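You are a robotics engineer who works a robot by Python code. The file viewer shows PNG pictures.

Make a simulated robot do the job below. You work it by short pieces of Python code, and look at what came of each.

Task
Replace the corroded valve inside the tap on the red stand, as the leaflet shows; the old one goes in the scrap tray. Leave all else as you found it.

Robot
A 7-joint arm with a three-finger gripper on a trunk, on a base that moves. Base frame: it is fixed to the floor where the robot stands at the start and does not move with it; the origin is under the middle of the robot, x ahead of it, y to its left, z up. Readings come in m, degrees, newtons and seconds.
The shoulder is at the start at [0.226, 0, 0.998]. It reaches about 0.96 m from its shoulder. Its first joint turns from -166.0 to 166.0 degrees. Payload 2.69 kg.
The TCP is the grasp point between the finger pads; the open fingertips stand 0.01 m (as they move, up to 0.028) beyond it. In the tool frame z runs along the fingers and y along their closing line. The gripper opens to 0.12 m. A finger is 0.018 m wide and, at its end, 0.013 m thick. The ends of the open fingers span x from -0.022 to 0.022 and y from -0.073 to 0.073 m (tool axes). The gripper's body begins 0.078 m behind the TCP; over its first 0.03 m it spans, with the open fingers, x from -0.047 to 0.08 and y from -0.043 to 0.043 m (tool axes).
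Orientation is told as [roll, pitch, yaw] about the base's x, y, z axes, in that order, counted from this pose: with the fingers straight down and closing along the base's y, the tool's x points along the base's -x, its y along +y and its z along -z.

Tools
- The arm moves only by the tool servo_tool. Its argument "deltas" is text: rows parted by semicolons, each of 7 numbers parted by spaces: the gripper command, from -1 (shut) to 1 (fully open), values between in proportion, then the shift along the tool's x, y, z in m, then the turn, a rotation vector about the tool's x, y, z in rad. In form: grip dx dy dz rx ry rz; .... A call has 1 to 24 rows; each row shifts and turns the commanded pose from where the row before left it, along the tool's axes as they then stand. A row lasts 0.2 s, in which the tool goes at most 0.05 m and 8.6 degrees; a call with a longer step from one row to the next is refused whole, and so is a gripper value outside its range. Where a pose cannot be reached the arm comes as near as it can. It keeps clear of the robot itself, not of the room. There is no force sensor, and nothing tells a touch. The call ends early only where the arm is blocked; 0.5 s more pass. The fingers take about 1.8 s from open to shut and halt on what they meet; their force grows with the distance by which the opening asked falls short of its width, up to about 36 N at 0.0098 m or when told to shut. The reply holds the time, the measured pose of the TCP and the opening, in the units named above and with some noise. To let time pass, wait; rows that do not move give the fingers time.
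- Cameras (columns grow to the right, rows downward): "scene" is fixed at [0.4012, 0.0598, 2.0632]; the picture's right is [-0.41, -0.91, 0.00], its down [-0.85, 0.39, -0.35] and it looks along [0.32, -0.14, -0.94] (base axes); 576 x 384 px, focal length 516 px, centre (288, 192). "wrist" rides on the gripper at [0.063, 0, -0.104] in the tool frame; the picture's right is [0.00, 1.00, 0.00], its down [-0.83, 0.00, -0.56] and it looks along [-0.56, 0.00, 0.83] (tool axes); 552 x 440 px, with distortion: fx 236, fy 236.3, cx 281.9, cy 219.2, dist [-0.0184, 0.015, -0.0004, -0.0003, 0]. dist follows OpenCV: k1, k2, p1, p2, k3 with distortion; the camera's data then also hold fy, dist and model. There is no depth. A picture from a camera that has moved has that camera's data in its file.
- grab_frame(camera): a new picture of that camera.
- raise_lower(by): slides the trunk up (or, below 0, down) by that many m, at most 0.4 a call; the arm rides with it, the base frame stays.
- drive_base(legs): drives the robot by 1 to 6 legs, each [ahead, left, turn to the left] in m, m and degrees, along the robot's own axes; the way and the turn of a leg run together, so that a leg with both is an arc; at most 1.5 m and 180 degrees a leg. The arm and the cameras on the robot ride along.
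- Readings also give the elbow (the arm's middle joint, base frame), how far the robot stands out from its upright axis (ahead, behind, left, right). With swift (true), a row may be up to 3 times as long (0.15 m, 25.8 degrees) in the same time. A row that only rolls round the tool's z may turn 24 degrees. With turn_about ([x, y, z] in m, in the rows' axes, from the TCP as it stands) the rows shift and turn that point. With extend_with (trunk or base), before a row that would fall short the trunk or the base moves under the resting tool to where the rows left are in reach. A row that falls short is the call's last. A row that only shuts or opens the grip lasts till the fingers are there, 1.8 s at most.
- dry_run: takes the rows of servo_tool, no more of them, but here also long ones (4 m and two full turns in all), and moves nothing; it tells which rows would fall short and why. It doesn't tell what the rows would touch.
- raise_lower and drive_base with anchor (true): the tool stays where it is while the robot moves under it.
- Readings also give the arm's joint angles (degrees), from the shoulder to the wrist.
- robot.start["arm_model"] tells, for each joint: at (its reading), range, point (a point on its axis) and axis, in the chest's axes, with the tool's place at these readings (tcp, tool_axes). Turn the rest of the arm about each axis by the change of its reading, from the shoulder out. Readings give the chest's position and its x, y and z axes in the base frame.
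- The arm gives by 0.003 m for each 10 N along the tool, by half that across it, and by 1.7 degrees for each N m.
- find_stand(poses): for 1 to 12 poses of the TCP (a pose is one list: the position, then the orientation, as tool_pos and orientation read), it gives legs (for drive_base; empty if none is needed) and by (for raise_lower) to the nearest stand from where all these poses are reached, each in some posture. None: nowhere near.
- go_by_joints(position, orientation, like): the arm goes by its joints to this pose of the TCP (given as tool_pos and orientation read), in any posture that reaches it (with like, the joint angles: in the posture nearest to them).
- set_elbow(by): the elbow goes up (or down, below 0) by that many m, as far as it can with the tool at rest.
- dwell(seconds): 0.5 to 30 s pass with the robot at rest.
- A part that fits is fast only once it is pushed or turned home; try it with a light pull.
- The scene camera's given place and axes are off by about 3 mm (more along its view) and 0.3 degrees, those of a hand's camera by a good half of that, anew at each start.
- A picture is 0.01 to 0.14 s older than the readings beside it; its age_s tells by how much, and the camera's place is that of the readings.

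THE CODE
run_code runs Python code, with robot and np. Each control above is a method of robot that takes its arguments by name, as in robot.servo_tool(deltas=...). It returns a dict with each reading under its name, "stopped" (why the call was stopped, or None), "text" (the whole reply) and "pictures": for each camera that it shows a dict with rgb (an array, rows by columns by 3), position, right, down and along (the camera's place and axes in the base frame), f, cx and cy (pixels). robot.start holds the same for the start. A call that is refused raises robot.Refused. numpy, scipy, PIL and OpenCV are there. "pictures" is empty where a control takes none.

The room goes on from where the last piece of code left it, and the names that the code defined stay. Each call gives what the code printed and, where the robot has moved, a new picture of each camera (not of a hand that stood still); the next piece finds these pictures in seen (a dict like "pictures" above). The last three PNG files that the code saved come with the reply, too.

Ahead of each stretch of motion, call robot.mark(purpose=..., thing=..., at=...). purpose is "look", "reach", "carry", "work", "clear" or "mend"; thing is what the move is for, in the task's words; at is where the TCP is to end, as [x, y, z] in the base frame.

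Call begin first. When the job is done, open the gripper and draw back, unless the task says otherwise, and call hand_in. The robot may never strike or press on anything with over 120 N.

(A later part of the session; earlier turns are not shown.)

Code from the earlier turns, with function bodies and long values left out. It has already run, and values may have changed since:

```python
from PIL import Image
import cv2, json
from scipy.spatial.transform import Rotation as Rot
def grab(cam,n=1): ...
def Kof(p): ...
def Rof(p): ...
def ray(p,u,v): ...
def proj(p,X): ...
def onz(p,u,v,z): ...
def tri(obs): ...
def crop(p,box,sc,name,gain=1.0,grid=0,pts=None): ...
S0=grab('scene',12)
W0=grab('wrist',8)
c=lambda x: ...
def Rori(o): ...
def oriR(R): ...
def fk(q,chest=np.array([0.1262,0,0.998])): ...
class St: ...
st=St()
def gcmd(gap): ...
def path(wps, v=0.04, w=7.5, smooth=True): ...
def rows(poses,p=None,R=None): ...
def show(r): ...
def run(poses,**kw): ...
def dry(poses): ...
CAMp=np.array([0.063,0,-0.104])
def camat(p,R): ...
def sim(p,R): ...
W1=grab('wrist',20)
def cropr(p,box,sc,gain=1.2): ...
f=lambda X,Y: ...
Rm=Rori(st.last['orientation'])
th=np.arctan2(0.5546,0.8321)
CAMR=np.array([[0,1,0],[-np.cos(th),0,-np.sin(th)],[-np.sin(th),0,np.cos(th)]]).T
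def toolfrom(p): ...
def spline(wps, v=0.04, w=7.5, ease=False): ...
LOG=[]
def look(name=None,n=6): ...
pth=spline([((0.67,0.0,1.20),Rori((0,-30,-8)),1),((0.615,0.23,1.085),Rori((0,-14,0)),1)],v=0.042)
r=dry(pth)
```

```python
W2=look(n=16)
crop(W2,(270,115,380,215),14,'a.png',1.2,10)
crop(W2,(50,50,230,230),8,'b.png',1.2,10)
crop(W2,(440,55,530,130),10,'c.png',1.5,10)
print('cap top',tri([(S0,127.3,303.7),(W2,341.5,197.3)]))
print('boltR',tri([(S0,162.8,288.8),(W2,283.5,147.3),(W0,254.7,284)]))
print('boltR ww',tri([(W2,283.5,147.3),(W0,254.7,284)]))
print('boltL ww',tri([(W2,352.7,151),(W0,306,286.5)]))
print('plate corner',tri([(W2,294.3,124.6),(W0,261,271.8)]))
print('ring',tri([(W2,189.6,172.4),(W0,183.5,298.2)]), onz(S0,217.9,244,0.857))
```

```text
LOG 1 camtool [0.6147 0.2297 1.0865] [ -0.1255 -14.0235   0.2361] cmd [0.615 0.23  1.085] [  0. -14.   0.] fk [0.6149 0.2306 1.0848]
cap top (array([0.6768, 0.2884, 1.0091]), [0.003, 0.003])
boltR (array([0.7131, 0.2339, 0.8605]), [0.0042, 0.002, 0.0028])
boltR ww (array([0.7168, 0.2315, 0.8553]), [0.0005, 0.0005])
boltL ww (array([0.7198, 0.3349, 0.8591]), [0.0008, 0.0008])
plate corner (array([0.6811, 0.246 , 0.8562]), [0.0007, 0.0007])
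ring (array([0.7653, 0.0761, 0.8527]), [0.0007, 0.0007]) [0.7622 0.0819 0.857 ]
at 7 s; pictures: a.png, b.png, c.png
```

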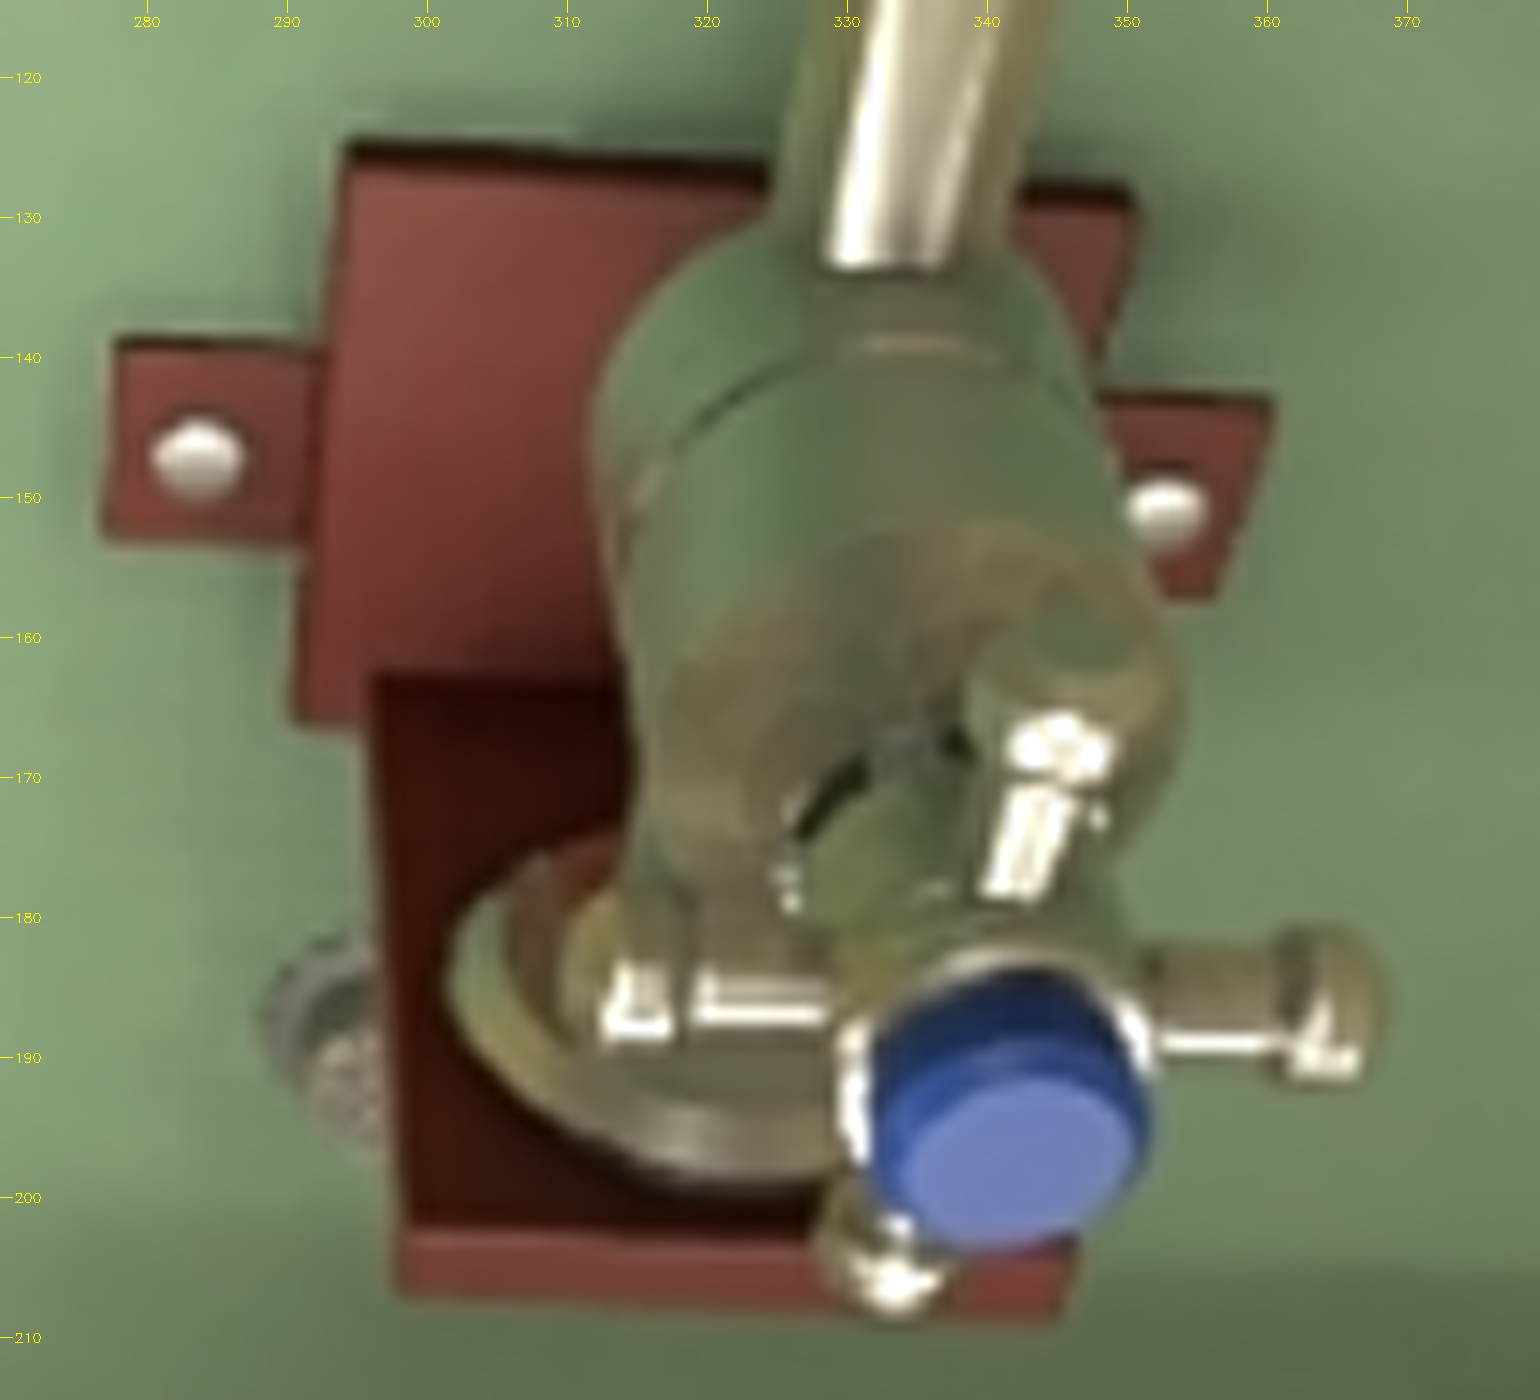

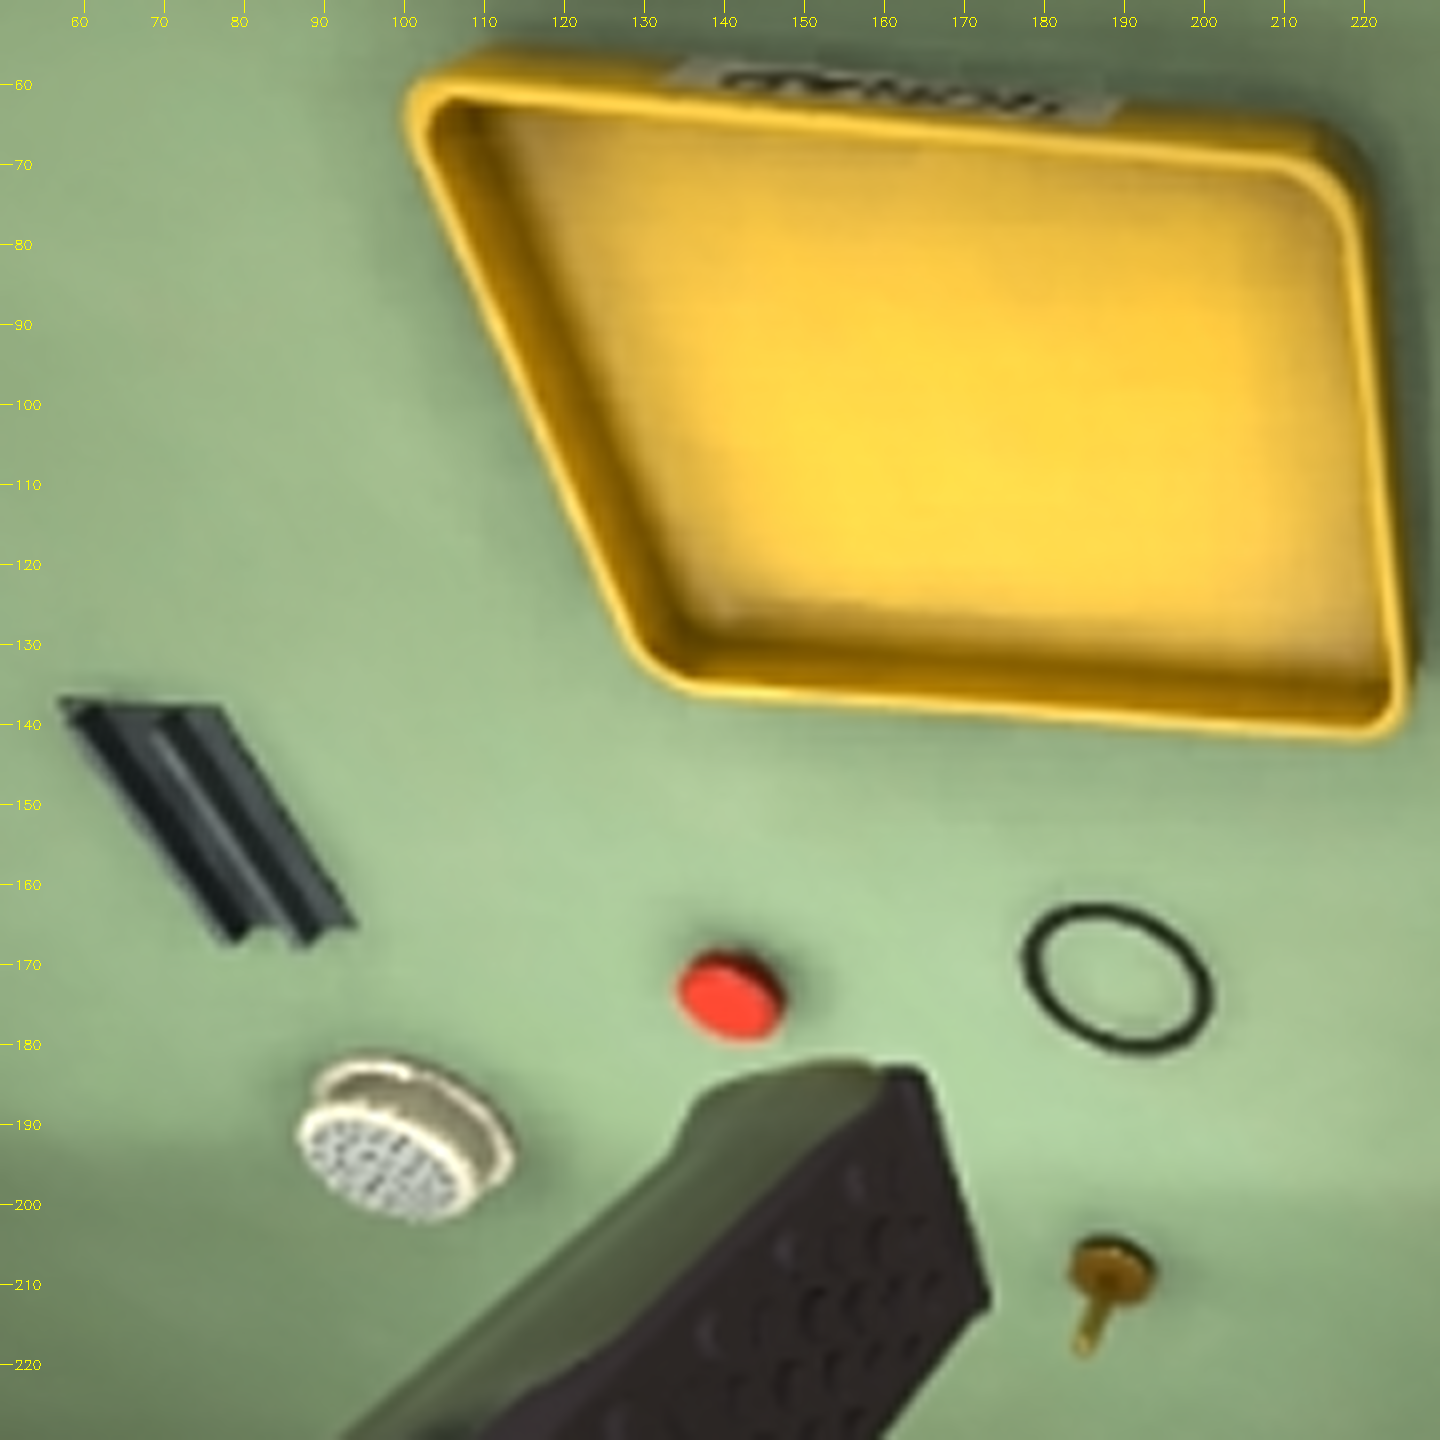

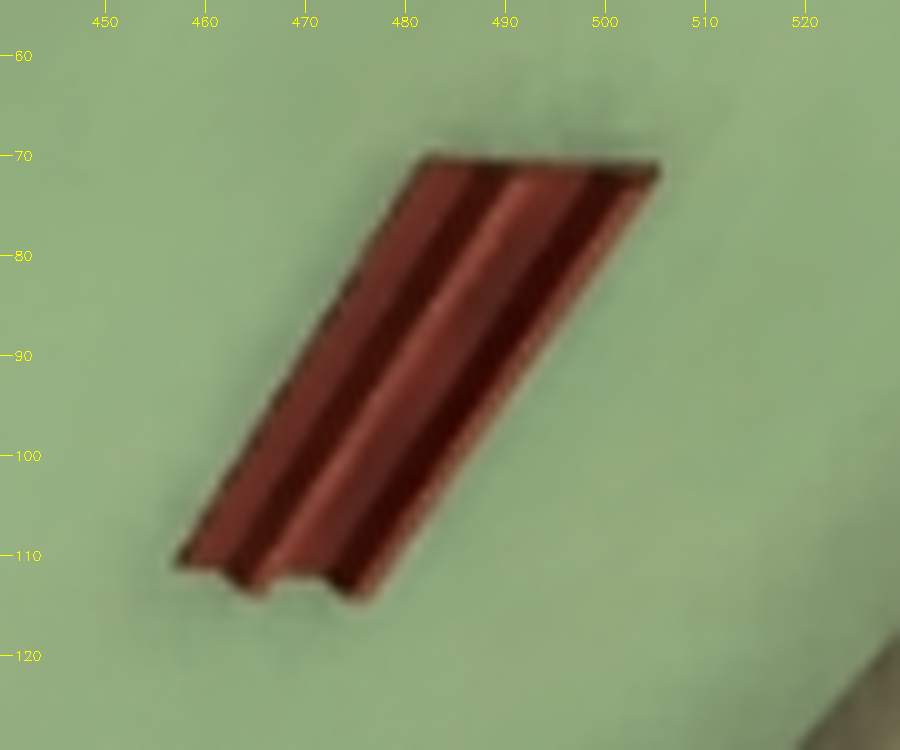

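```python
RT=Rori((0,0,-3))
pth=spline([((0.677,0.286,1.058),RT,gcmd(0.034))],v=0.012)
print(len(pth)); r=dry(pth)
run(pth); W3=look(n=16)
crop(W3,(190,70,380,260),8,'a.png',1.2,10)
```

```text
8
every row is in reach
t 9.4 pos [0.6748, 0.2865, 1.0569] ori [0.0, 0.1, -2.9] gap 0.0342 | err mm [-2.2  0.5 -1.1] stopped None
  q [10.6, 115.7, -75.2, 76.4, -67.1, 109.1, -103.9] elbow [0.5439, -0.0264, 1.1597] trunk [-0.575, 0.038]
LOG 2 camtool [0.6756 0.2863 1.0586] [ 0.0042 -0.1295 -2.7853] cmd [0.677 0.286 1.058] [ 0.  0. -3.] fk [0.676  0.286  1.0571]
at 9 s; pictures: scene, wrist, a.png
```

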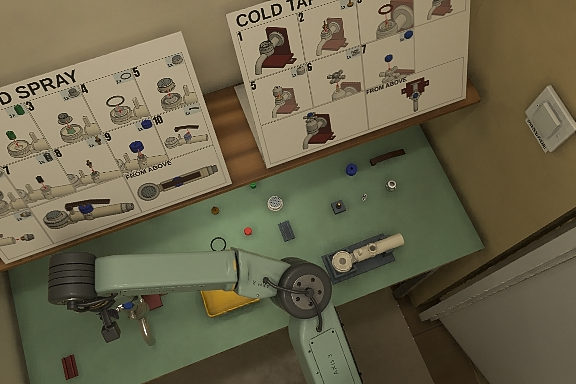

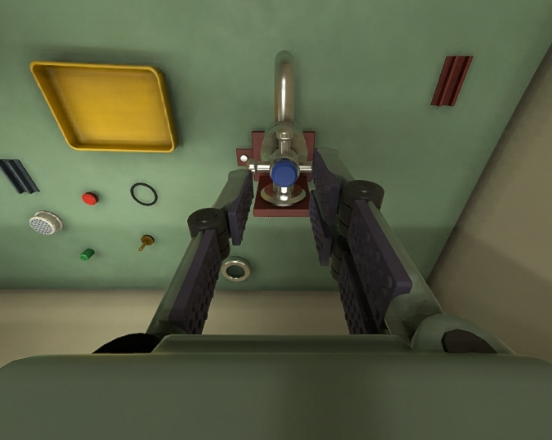

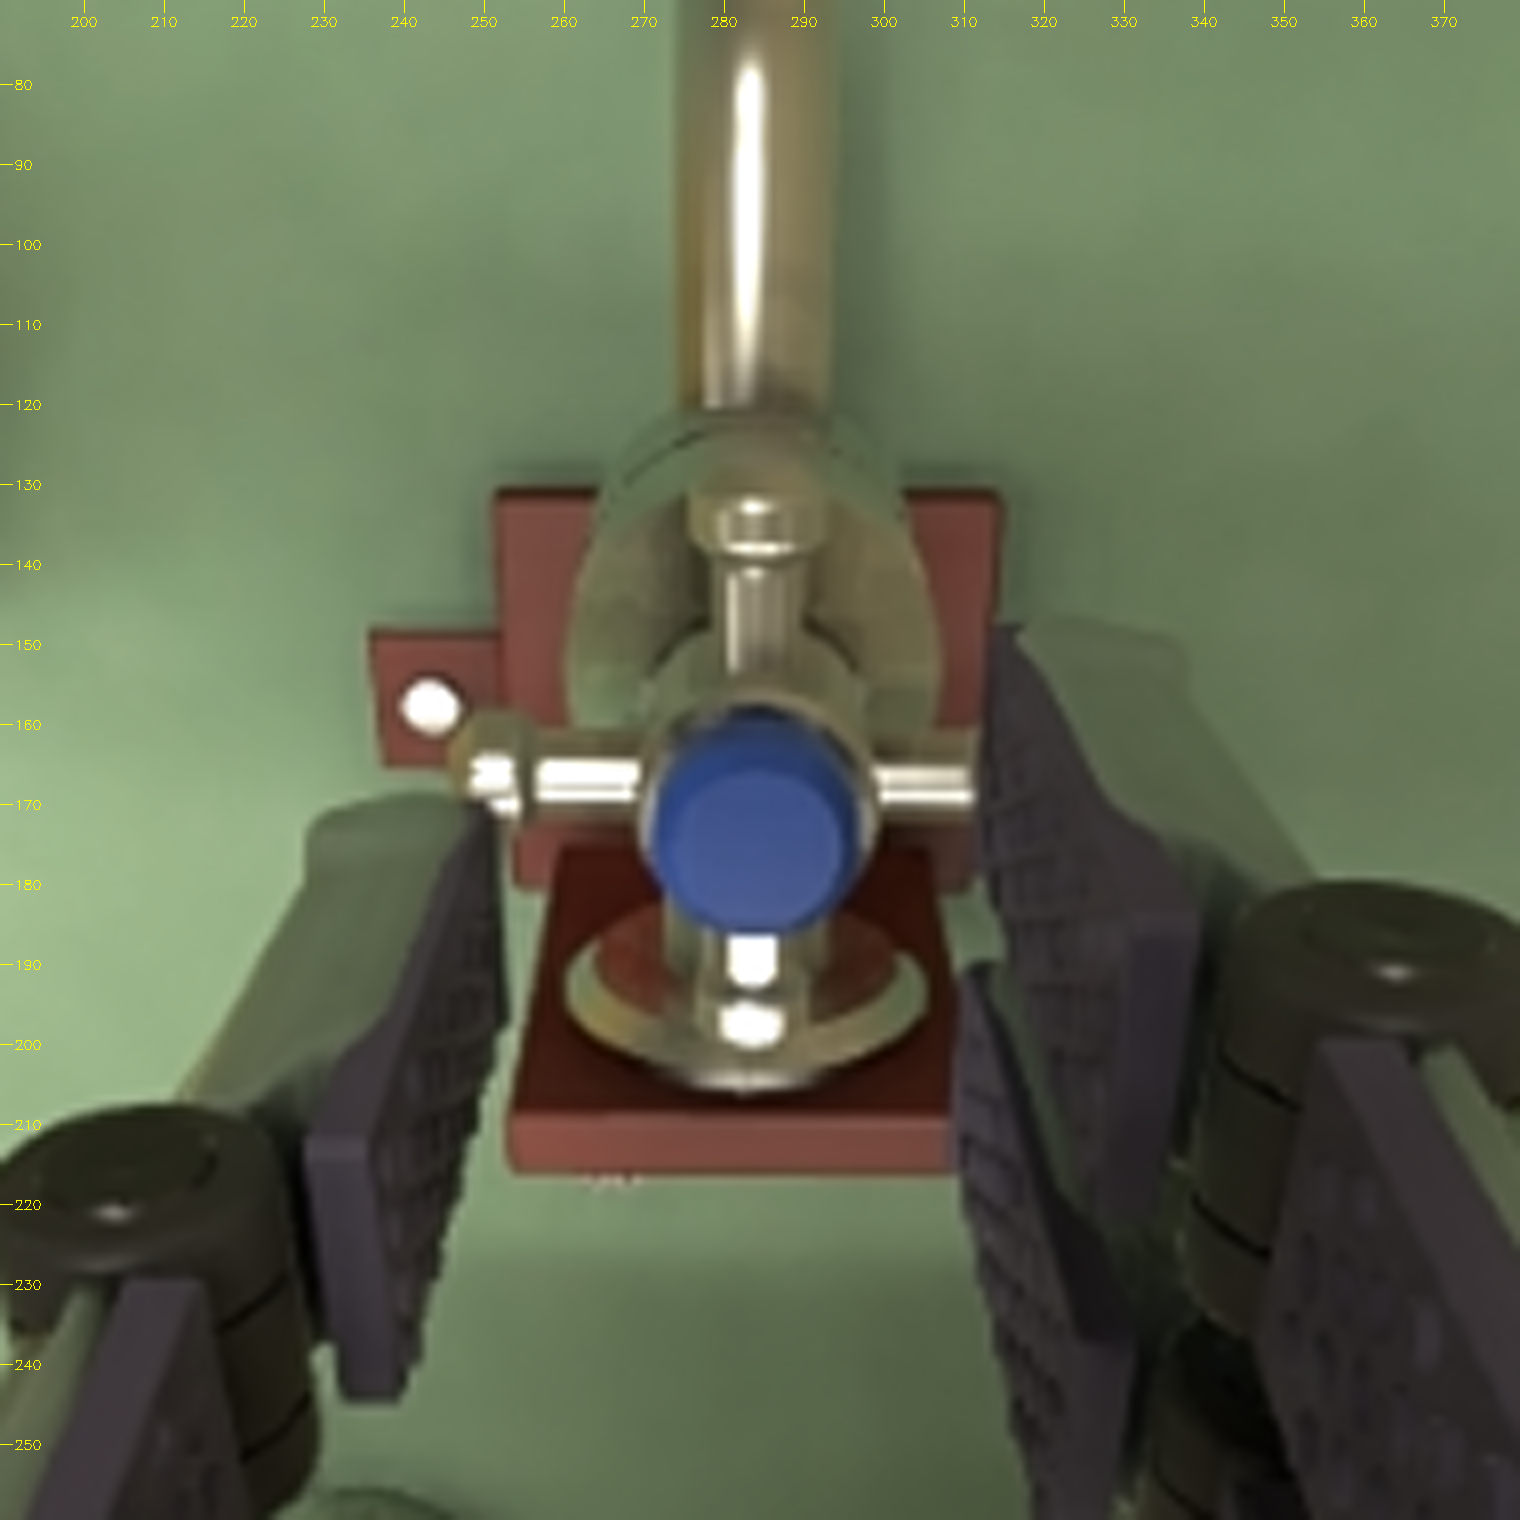

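```python
crop(W3,(0,130,180,280),8,'a.png',1.3,10)
crop(W3,(415,40,495,120),10,'b.png',1.5,10)
crop(W0,(130,270,400,345),6,'c.png',1.3,10)
```

```text
at 9 s; pictures: a.png, b.png, c.png
```

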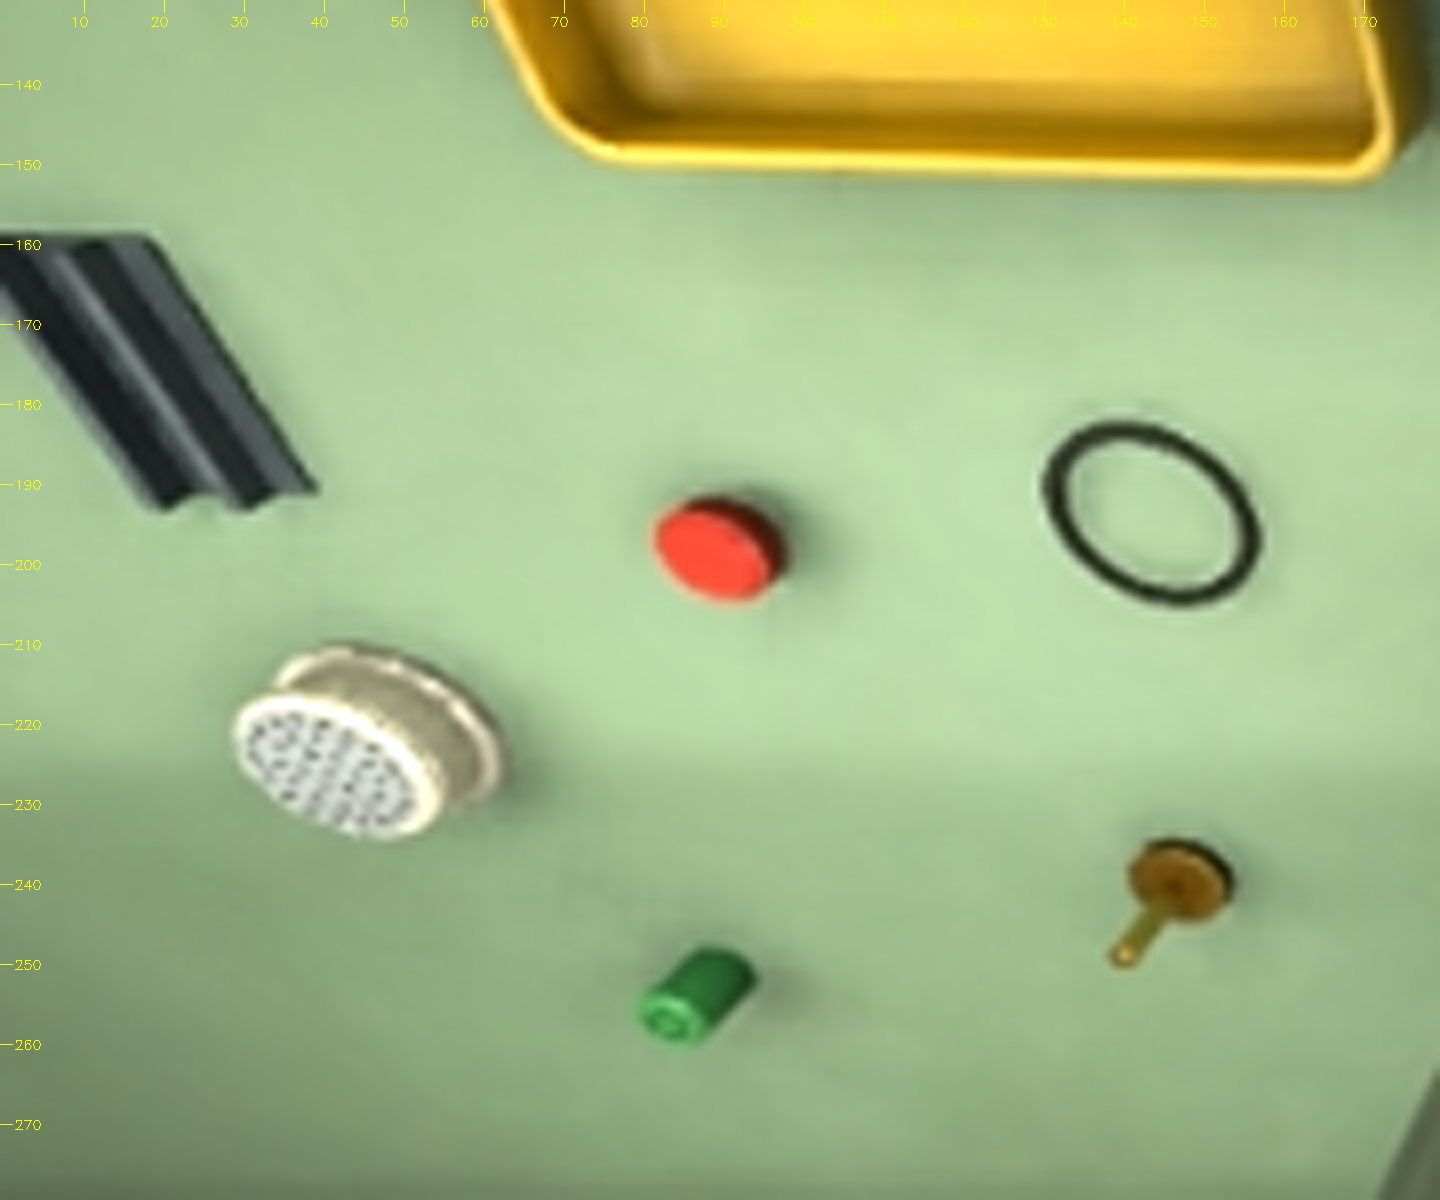

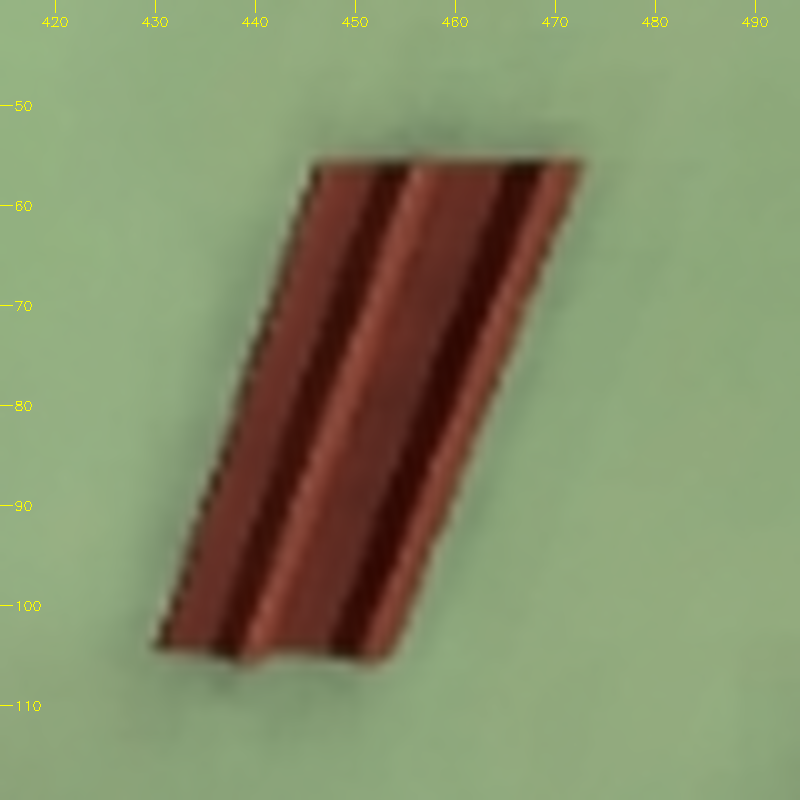

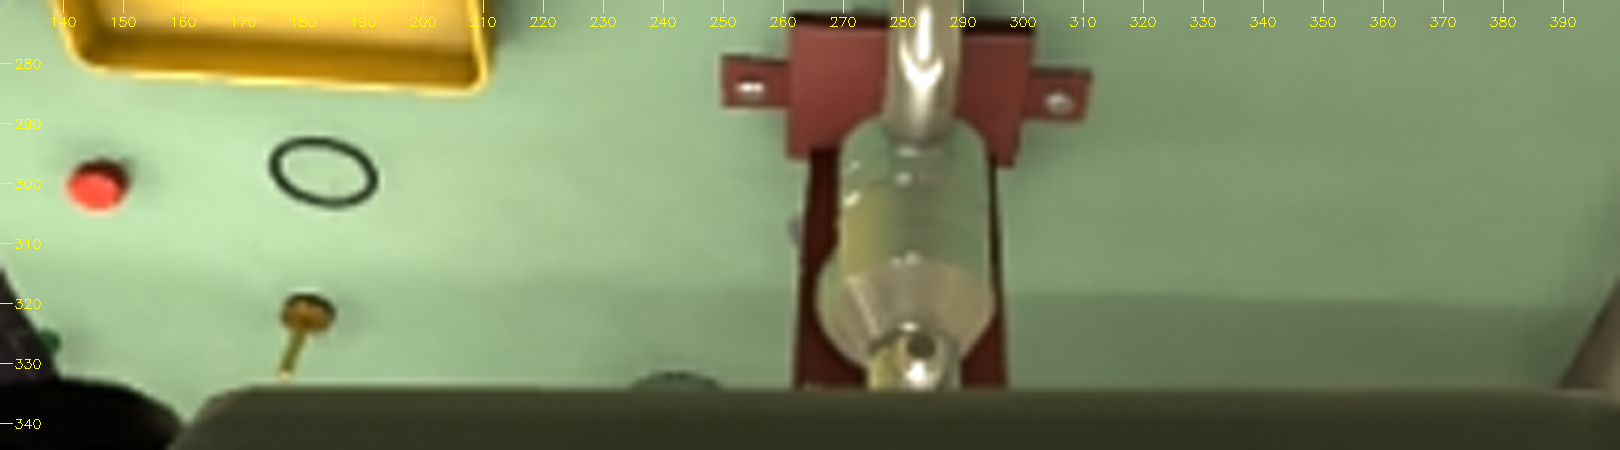

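```python
from scipy.optimize import least_squares
def px(X,Y,x0,y0,sc): return (X/sc+x0-.5,Y/sc+y0-.5)
V={'W0':W0,'W2':W2,'W3':W3,'S':S0}
F={
'ring':{'W0':px(1288,691,0,200,7),'W2':px(1118,978,50,50,8),'W3':px(1152,513,0,130,8),'S':px(230,508,180,160,6)},
'redcap':{'W0':px(1022,713,0,200,7),'W2':px(729,1003,50,50,8),'W3':px(713,557,0,130,8),'S':px(407,425,180,160,6)},
'vtip':{'W0':px(1243,925,0,200,7),'W2':px(1084,1346,50,50,8),'W3':px(1124,954,0,130,8)},
'vbase':{'W0':px(1268,860,0,200,7),'W2':px(1110,1277,50,50,8),'W3':px(1178,886,0,130,8)},
'plateFR':{'W0':px(265,423,235,230,10),'W2':px(344,141,270,115,14),'W3':px(496,488,190,70,8)},
'plateFL':{'W0':px(673,435,235,230,10),'W2':px(1134,185,270,115,14),'W3':px(1000,489,190,70,8)},
'tabFR':{'W0':px(152,493,235,230,10),'W2':px(114,338,270,115,14),'W3':px(368,629,190,70,8)},
'tabBR':{'W0':px(153,578,235,230,10),'W2':px(102,541,270,115,14),'W3':px(383,768,190,70,8),'S':px(666,388,100,245,10)},
'boltR':{'W2':px(198,460,270,115,14),'W3':px(430,706,190,70,8),'S':px(634,444,100,245,10)},
'upBR':{'W2':px(394,1297,270,115,14),'W3':px(511,1173,190,70,8),'S':px(408,270,100,245,10)},
'upFR':{'W2':px(396,1229,270,115,14),'W3':px(506,1110,190,70,8)},
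'cap':{'W2':px(1014,1163,270,115,14),'W3':px(756,851,190,70,8),'S':px(278,592,100,245,10)},
'restF':{'W2':px(424,154,440,55,10),'W3':px(314,160,415,40,10)},
'restB':{'W2':px(173,567,440,55,10),'W3':px(153,651,415,40,10)},
'grayB':{'W2':px(358,927,50,50,8),'W3':px(319,492,0,130,8),'S':px(586,384,180,160,6)},
'grayF':{'W2':px(222,707,50,50,8),'W3':px(153,234,0,130,8),'S':px(630,493,180,160,6)},
}
def corr(p,x):
    d=dict(p); R=Rof(p); d['position']=np.array(p['position'])+R@x[:3]; M=R@Rot.from_rotvec(x[3:6]).as_matrix(); d['right'],d['down'],d['along']=M.T; return d
def BA(V,F,extra=None):
    names=list(F); X0=np.array([tri([(V[k],*uv) for k,uv in F[n].items()])[0] for n in names])
    wk=[k for k in V if k!='S']
    def res(x):
        cams={k:corr(corr(V[k],x[:6]),x[12+6*i:18+6*i]) for i,k in enumerate(wk)}; cams['S']=corr(V['S'],x[6:12])
        X=x[12+6*len(wk):].reshape(-1,3); r=[]
        for i,n in enumerate(names):
            for k,uv in F[n].items(): r+=list((proj(cams[k],X[i])-uv)/0.3)
        r+=list(x[:3]/0.0015)+list(x[3:6]/np.radians(.2))+list(x[6:9]/0.003)+list(x[9:12]/np.radians(.3))
        for i in range(len(wk)): r+=list(x[12+6*i:15+6*i]/0.0004)+list(x[15+6*i:18+6*i]/np.radians(.03))
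        if extra: r+=list(extra(x))
        return np.array(r)
    sol=least_squares(res,np.r_[np.zeros(12+6*len(wk)),X0.ravel()],x_scale=1e-3,loss='soft_l1')
    x=sol.x; X=x[12+6*len(wk):].reshape(-1,3)
    print('rms',np.sqrt(np.mean(sol.fun**2)),'mount',x[:3]*1000,np.degrees(x[3:6]),'scene',x[6:9]*1000,np.degrees(x[9:12]))
    for i,k in enumerate(wk): print(k,x[12+6*i:15+6*i]*1000,np.degrees(x[15+6*i:18+6*i]))
    return x,dict(zip(names,X))
xb,PX=BA(V,F)
for n in PX: print(n,PX[n])
# fingers with nominal mount
def nomcam(th=34.0,p=(0.063,0,-0.104)):
    t=np.radians(th); d=dict(W0); d['position']=np.array(p,float); d['right']=np.array([0,1.,0]); d['down']=np.array([-np.cos(t),0,-np.sin(t)]); d['along']=np.array([-np.sin(t),0,np.cos(t)]); return d
for th_ in (33.7,34):
  NC=nomcam(th_)
  for nm,xx,uv in [('thumb+',.009,px(492,800,190,70,8)),('thumb-',-.009,px(509,1025,190,70,8)),('f1+',.022,px(993,625,190,70,8)),('f1-',.004,px(975,865,190,70,8)),('f2+',-.004,px(960,968,190,70,8)),('f2-',-.022,px(950,1160,190,70,8))]:
    o,r=ray(NC,*uv); print(th_,nm,o+r*(xx-o[0])/r[0])
```

```text
rms 0.4631977704096788 mount [ 0.1561 -0.6358  0.0352] [-0.0303  0.1868 -0.2123] scene [ 0.0233 -1.0768  2.5861] [ 0.1284  0.1205 -0.0495]
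W0 [ 0.1685 -0.1853 -0.1278] [0.0044 0.0012 0.0042]
W2 [0.1819 0.1024 0.2493] [-0.0068 -0.0011 -0.0061]
W3 [-0.4892  0.0275 -0.0894] [ 0.0016  0.003  -0.0015]
ring [0.7651 0.0779 0.8526]
redcap [0.7661 0.0001 0.8607]
vtip [0.848 0.054 0.879]
vbase [0.8497 0.053  0.8554]
plateFR [0.6827 0.2476 0.8533]
plateFL [0.6865 0.3272 0.8527]
tabFR [0.7043 0.2241 0.8524]
tabBR [0.7276 0.223  0.8538]
boltR [0.7166 0.2333 0.8559]
upBR [0.7494 0.2524 0.9488]
upFR [0.7403 0.2524 0.9481]
cap [0.6797 0.2878 1.0056]
restF [0.6145 0.4678 0.8511]
restB [0.6625 0.4654 0.8511]
grayB [ 0.7549 -0.074   0.851 ]
grayF [ 0.7067 -0.071   0.8508]
33.7 thumb+ [ 0.009  -0.0186  0.0309]
33.7 thumb- [-0.009  -0.0183  0.0287]
33.7 f1+ [0.022  0.0183 0.0316]
33.7 f1- [0.004  0.0181 0.0303]
33.7 f2+ [-0.004   0.0173  0.0288]
33.7 f2- [-0.022   0.0176  0.0291]
34 thumb+ [ 0.009  -0.0184  0.0289]
34 thumb- [-0.009  -0.0182  0.0271]
34 f1+ [0.022  0.0179 0.0291]
34 f1- [0.004  0.0178 0.0284]
34 f2+ [-0.004   0.0171  0.0271]
34 f2- [-0.022   0.0175  0.0276]
at 9 s; pictures: none, as the robot has not moved
```

```python
NC=nomcam(33.75,(0.0625,0,-0.1045))
def truecam(W): return corr(W,xb[:6])
def intool(W,X):
    C=truecam(W); cc=(np.array(X)-C['position'])@Rof(C); return NC['position']+cc@Rof(NC).T
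print(intool(W3,PX['cap']))
d=intool(W3,PX['cap'])
tgt=st.p+st.R@np.array([d[0],d[1],0.020]); print(tgt)
run(path([(tgt,RT,gcmd(0.034))],v=0.01)); W4=look(n=16)
crop(W4,(220,100,350,240),11,'a.png',1.3,10)
print(intool(W4,PX['cap']),proj(truecam(W4),PX['cap']))
```

```text
[-0.0051  0.001   0.0521]
[0.6821 0.2868 1.038 ]
t 10.4 pos [0.681, 0.2861, 1.038] ori [0.0, 0.0, -2.9] gap 0.0342 | err mm [-1.1432 -0.6635  0.    ] stopped None
  q [11.0, 114.1, -76.2, 77.8, -68.2, 107.5, -103.8] elbow [0.5543, -0.0275, 1.1543] trunk [-0.575, 0.038]
LOG 3 camtool [0.6818 0.2866 1.0391] [ 0.0911 -0.0678 -2.7266] cmd [0.6821 0.2868 1.038 ] [ 0.  0. -3.] fk [0.6815 0.2868 1.0375]
[0.001  0.0005 0.0325] [282.6924 179.2986]
at 10 s; pictures: scene, wrist, a.png
```

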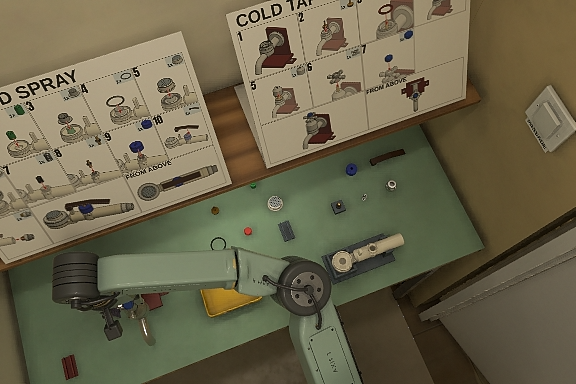

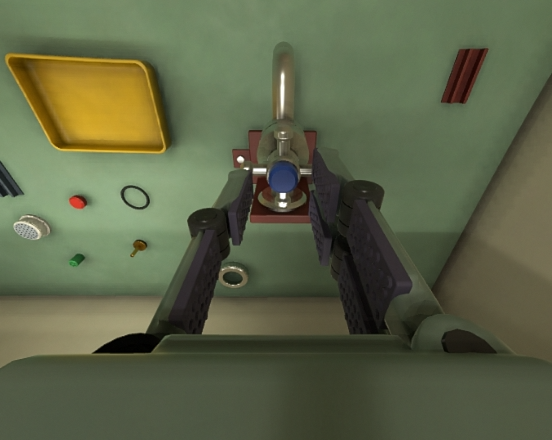

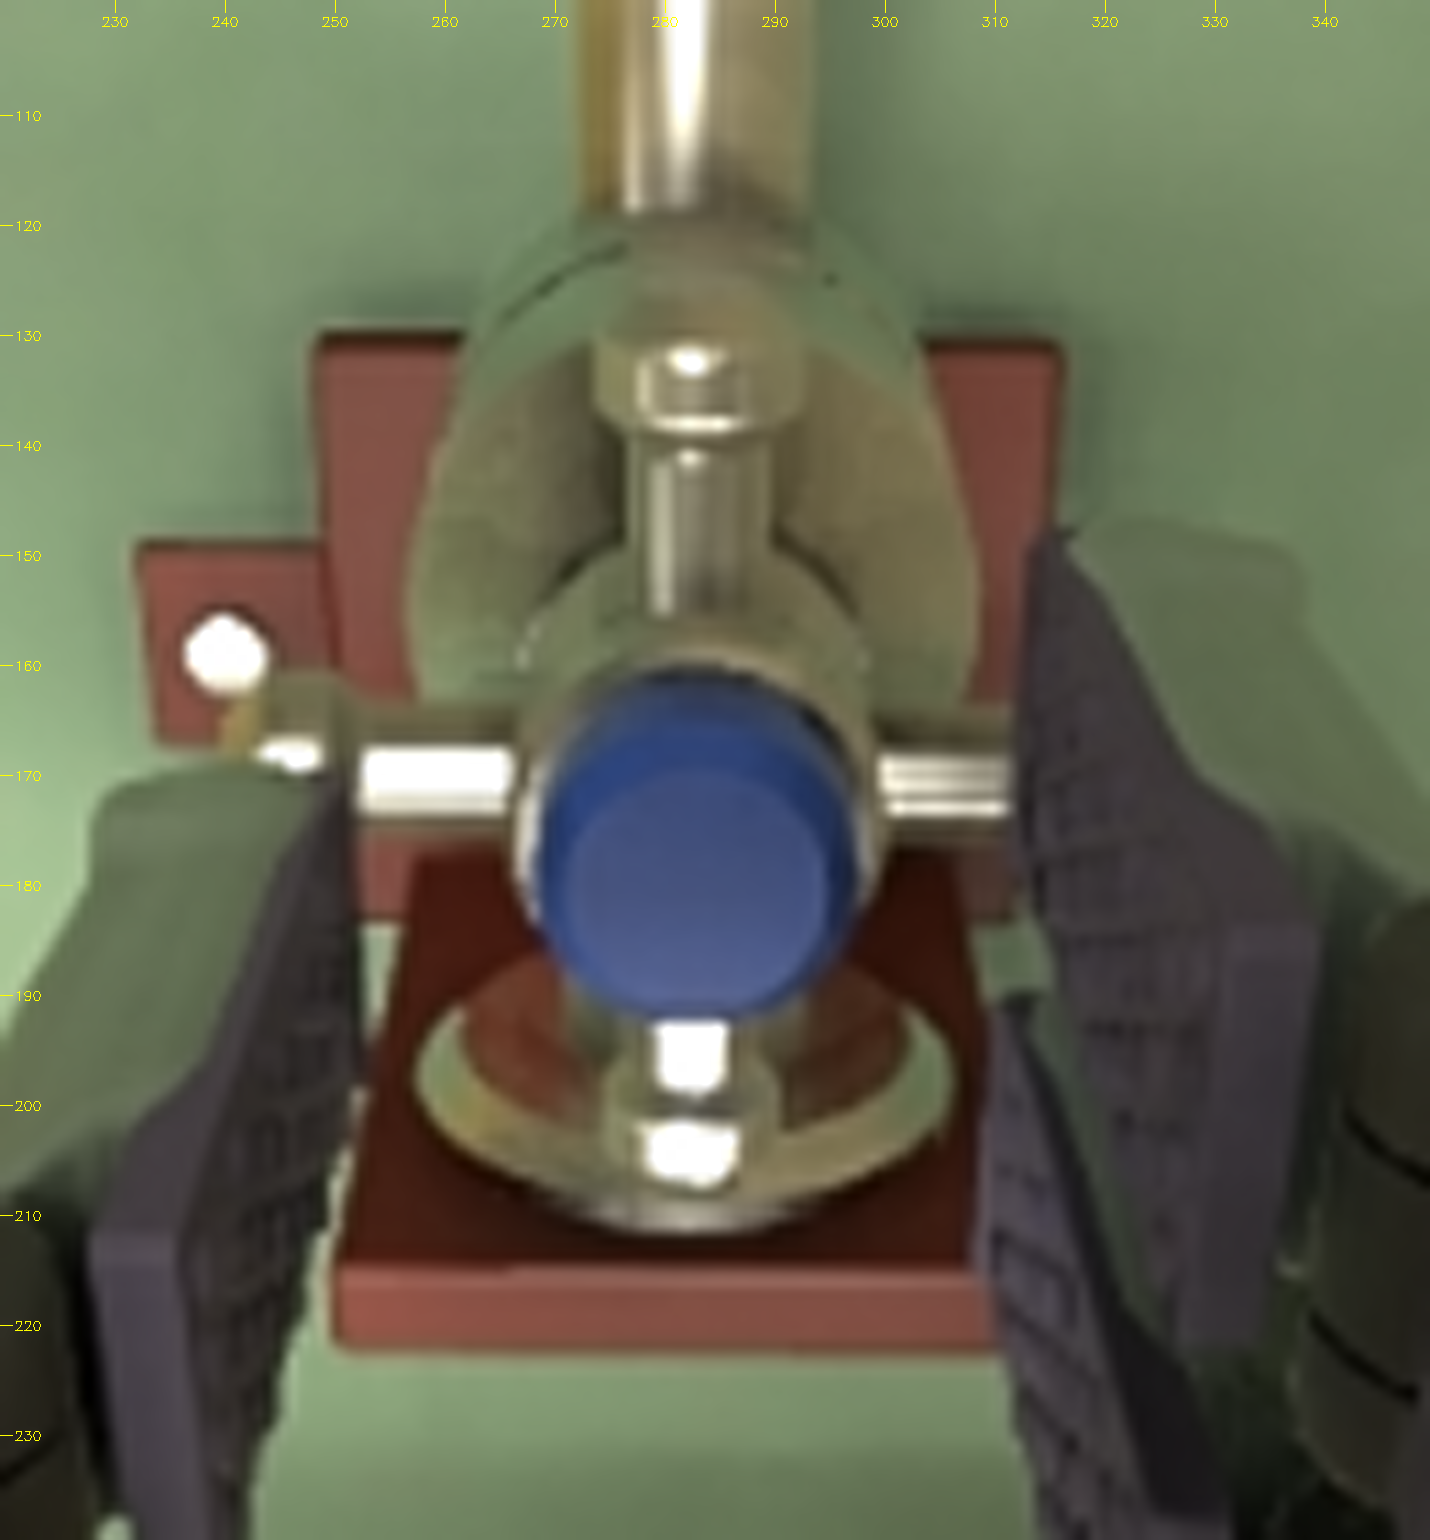

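```python
def overlay(W,box,sc,circs,name=None,gain=1.3,cam=None,grid=10):
    a=crop(W,box,sc,'tmp.jpg',gain,grid); C=truecam(W) if cam is None else cam
    cols=[(255,0,0),(255,255,0),(0,255,255),(255,0,255),(0,255,0),(255,128,0),(255,255,255),(0,0,255)]
    for i,(cx,cy,z,r) in enumerate(circs):
        t=np.linspace(0,2*np.pi,60,endpoint=False)
        uv=proj(C,np.c_[cx+r*np.cos(t),cy+r*np.sin(t),z+0*t])
        for u,v in uv: cv2.circle(a,(int((u-box[0]+.5)*sc),int((v-box[1]+.5)*sc)),1,cols[i%8],-1)
    if name: Image.fromarray(a).save(name)
    return a
ax,ay=0.6799,0.2878
cs=[(ax,ay,1.0056,0.0072),(ax,ay,1.0036,0.009),(ax,ay,0.997,0.009),(ax,ay,0.997,0.0108),(ax,ay,0.977,0.011),(ax,ay,0.962,0.0205),(ax,ay,0.937,0.0205)]
overlay(W2,(295,120,380,215),14,cs,'a.png')
overlay(W4,(235,105,330,215),13,cs,'b.png')
overlay(W0,(255,275,310,340),14,cs,'c.png')
```

```text
at 10 s; pictures: a.png, b.png, c.png
```

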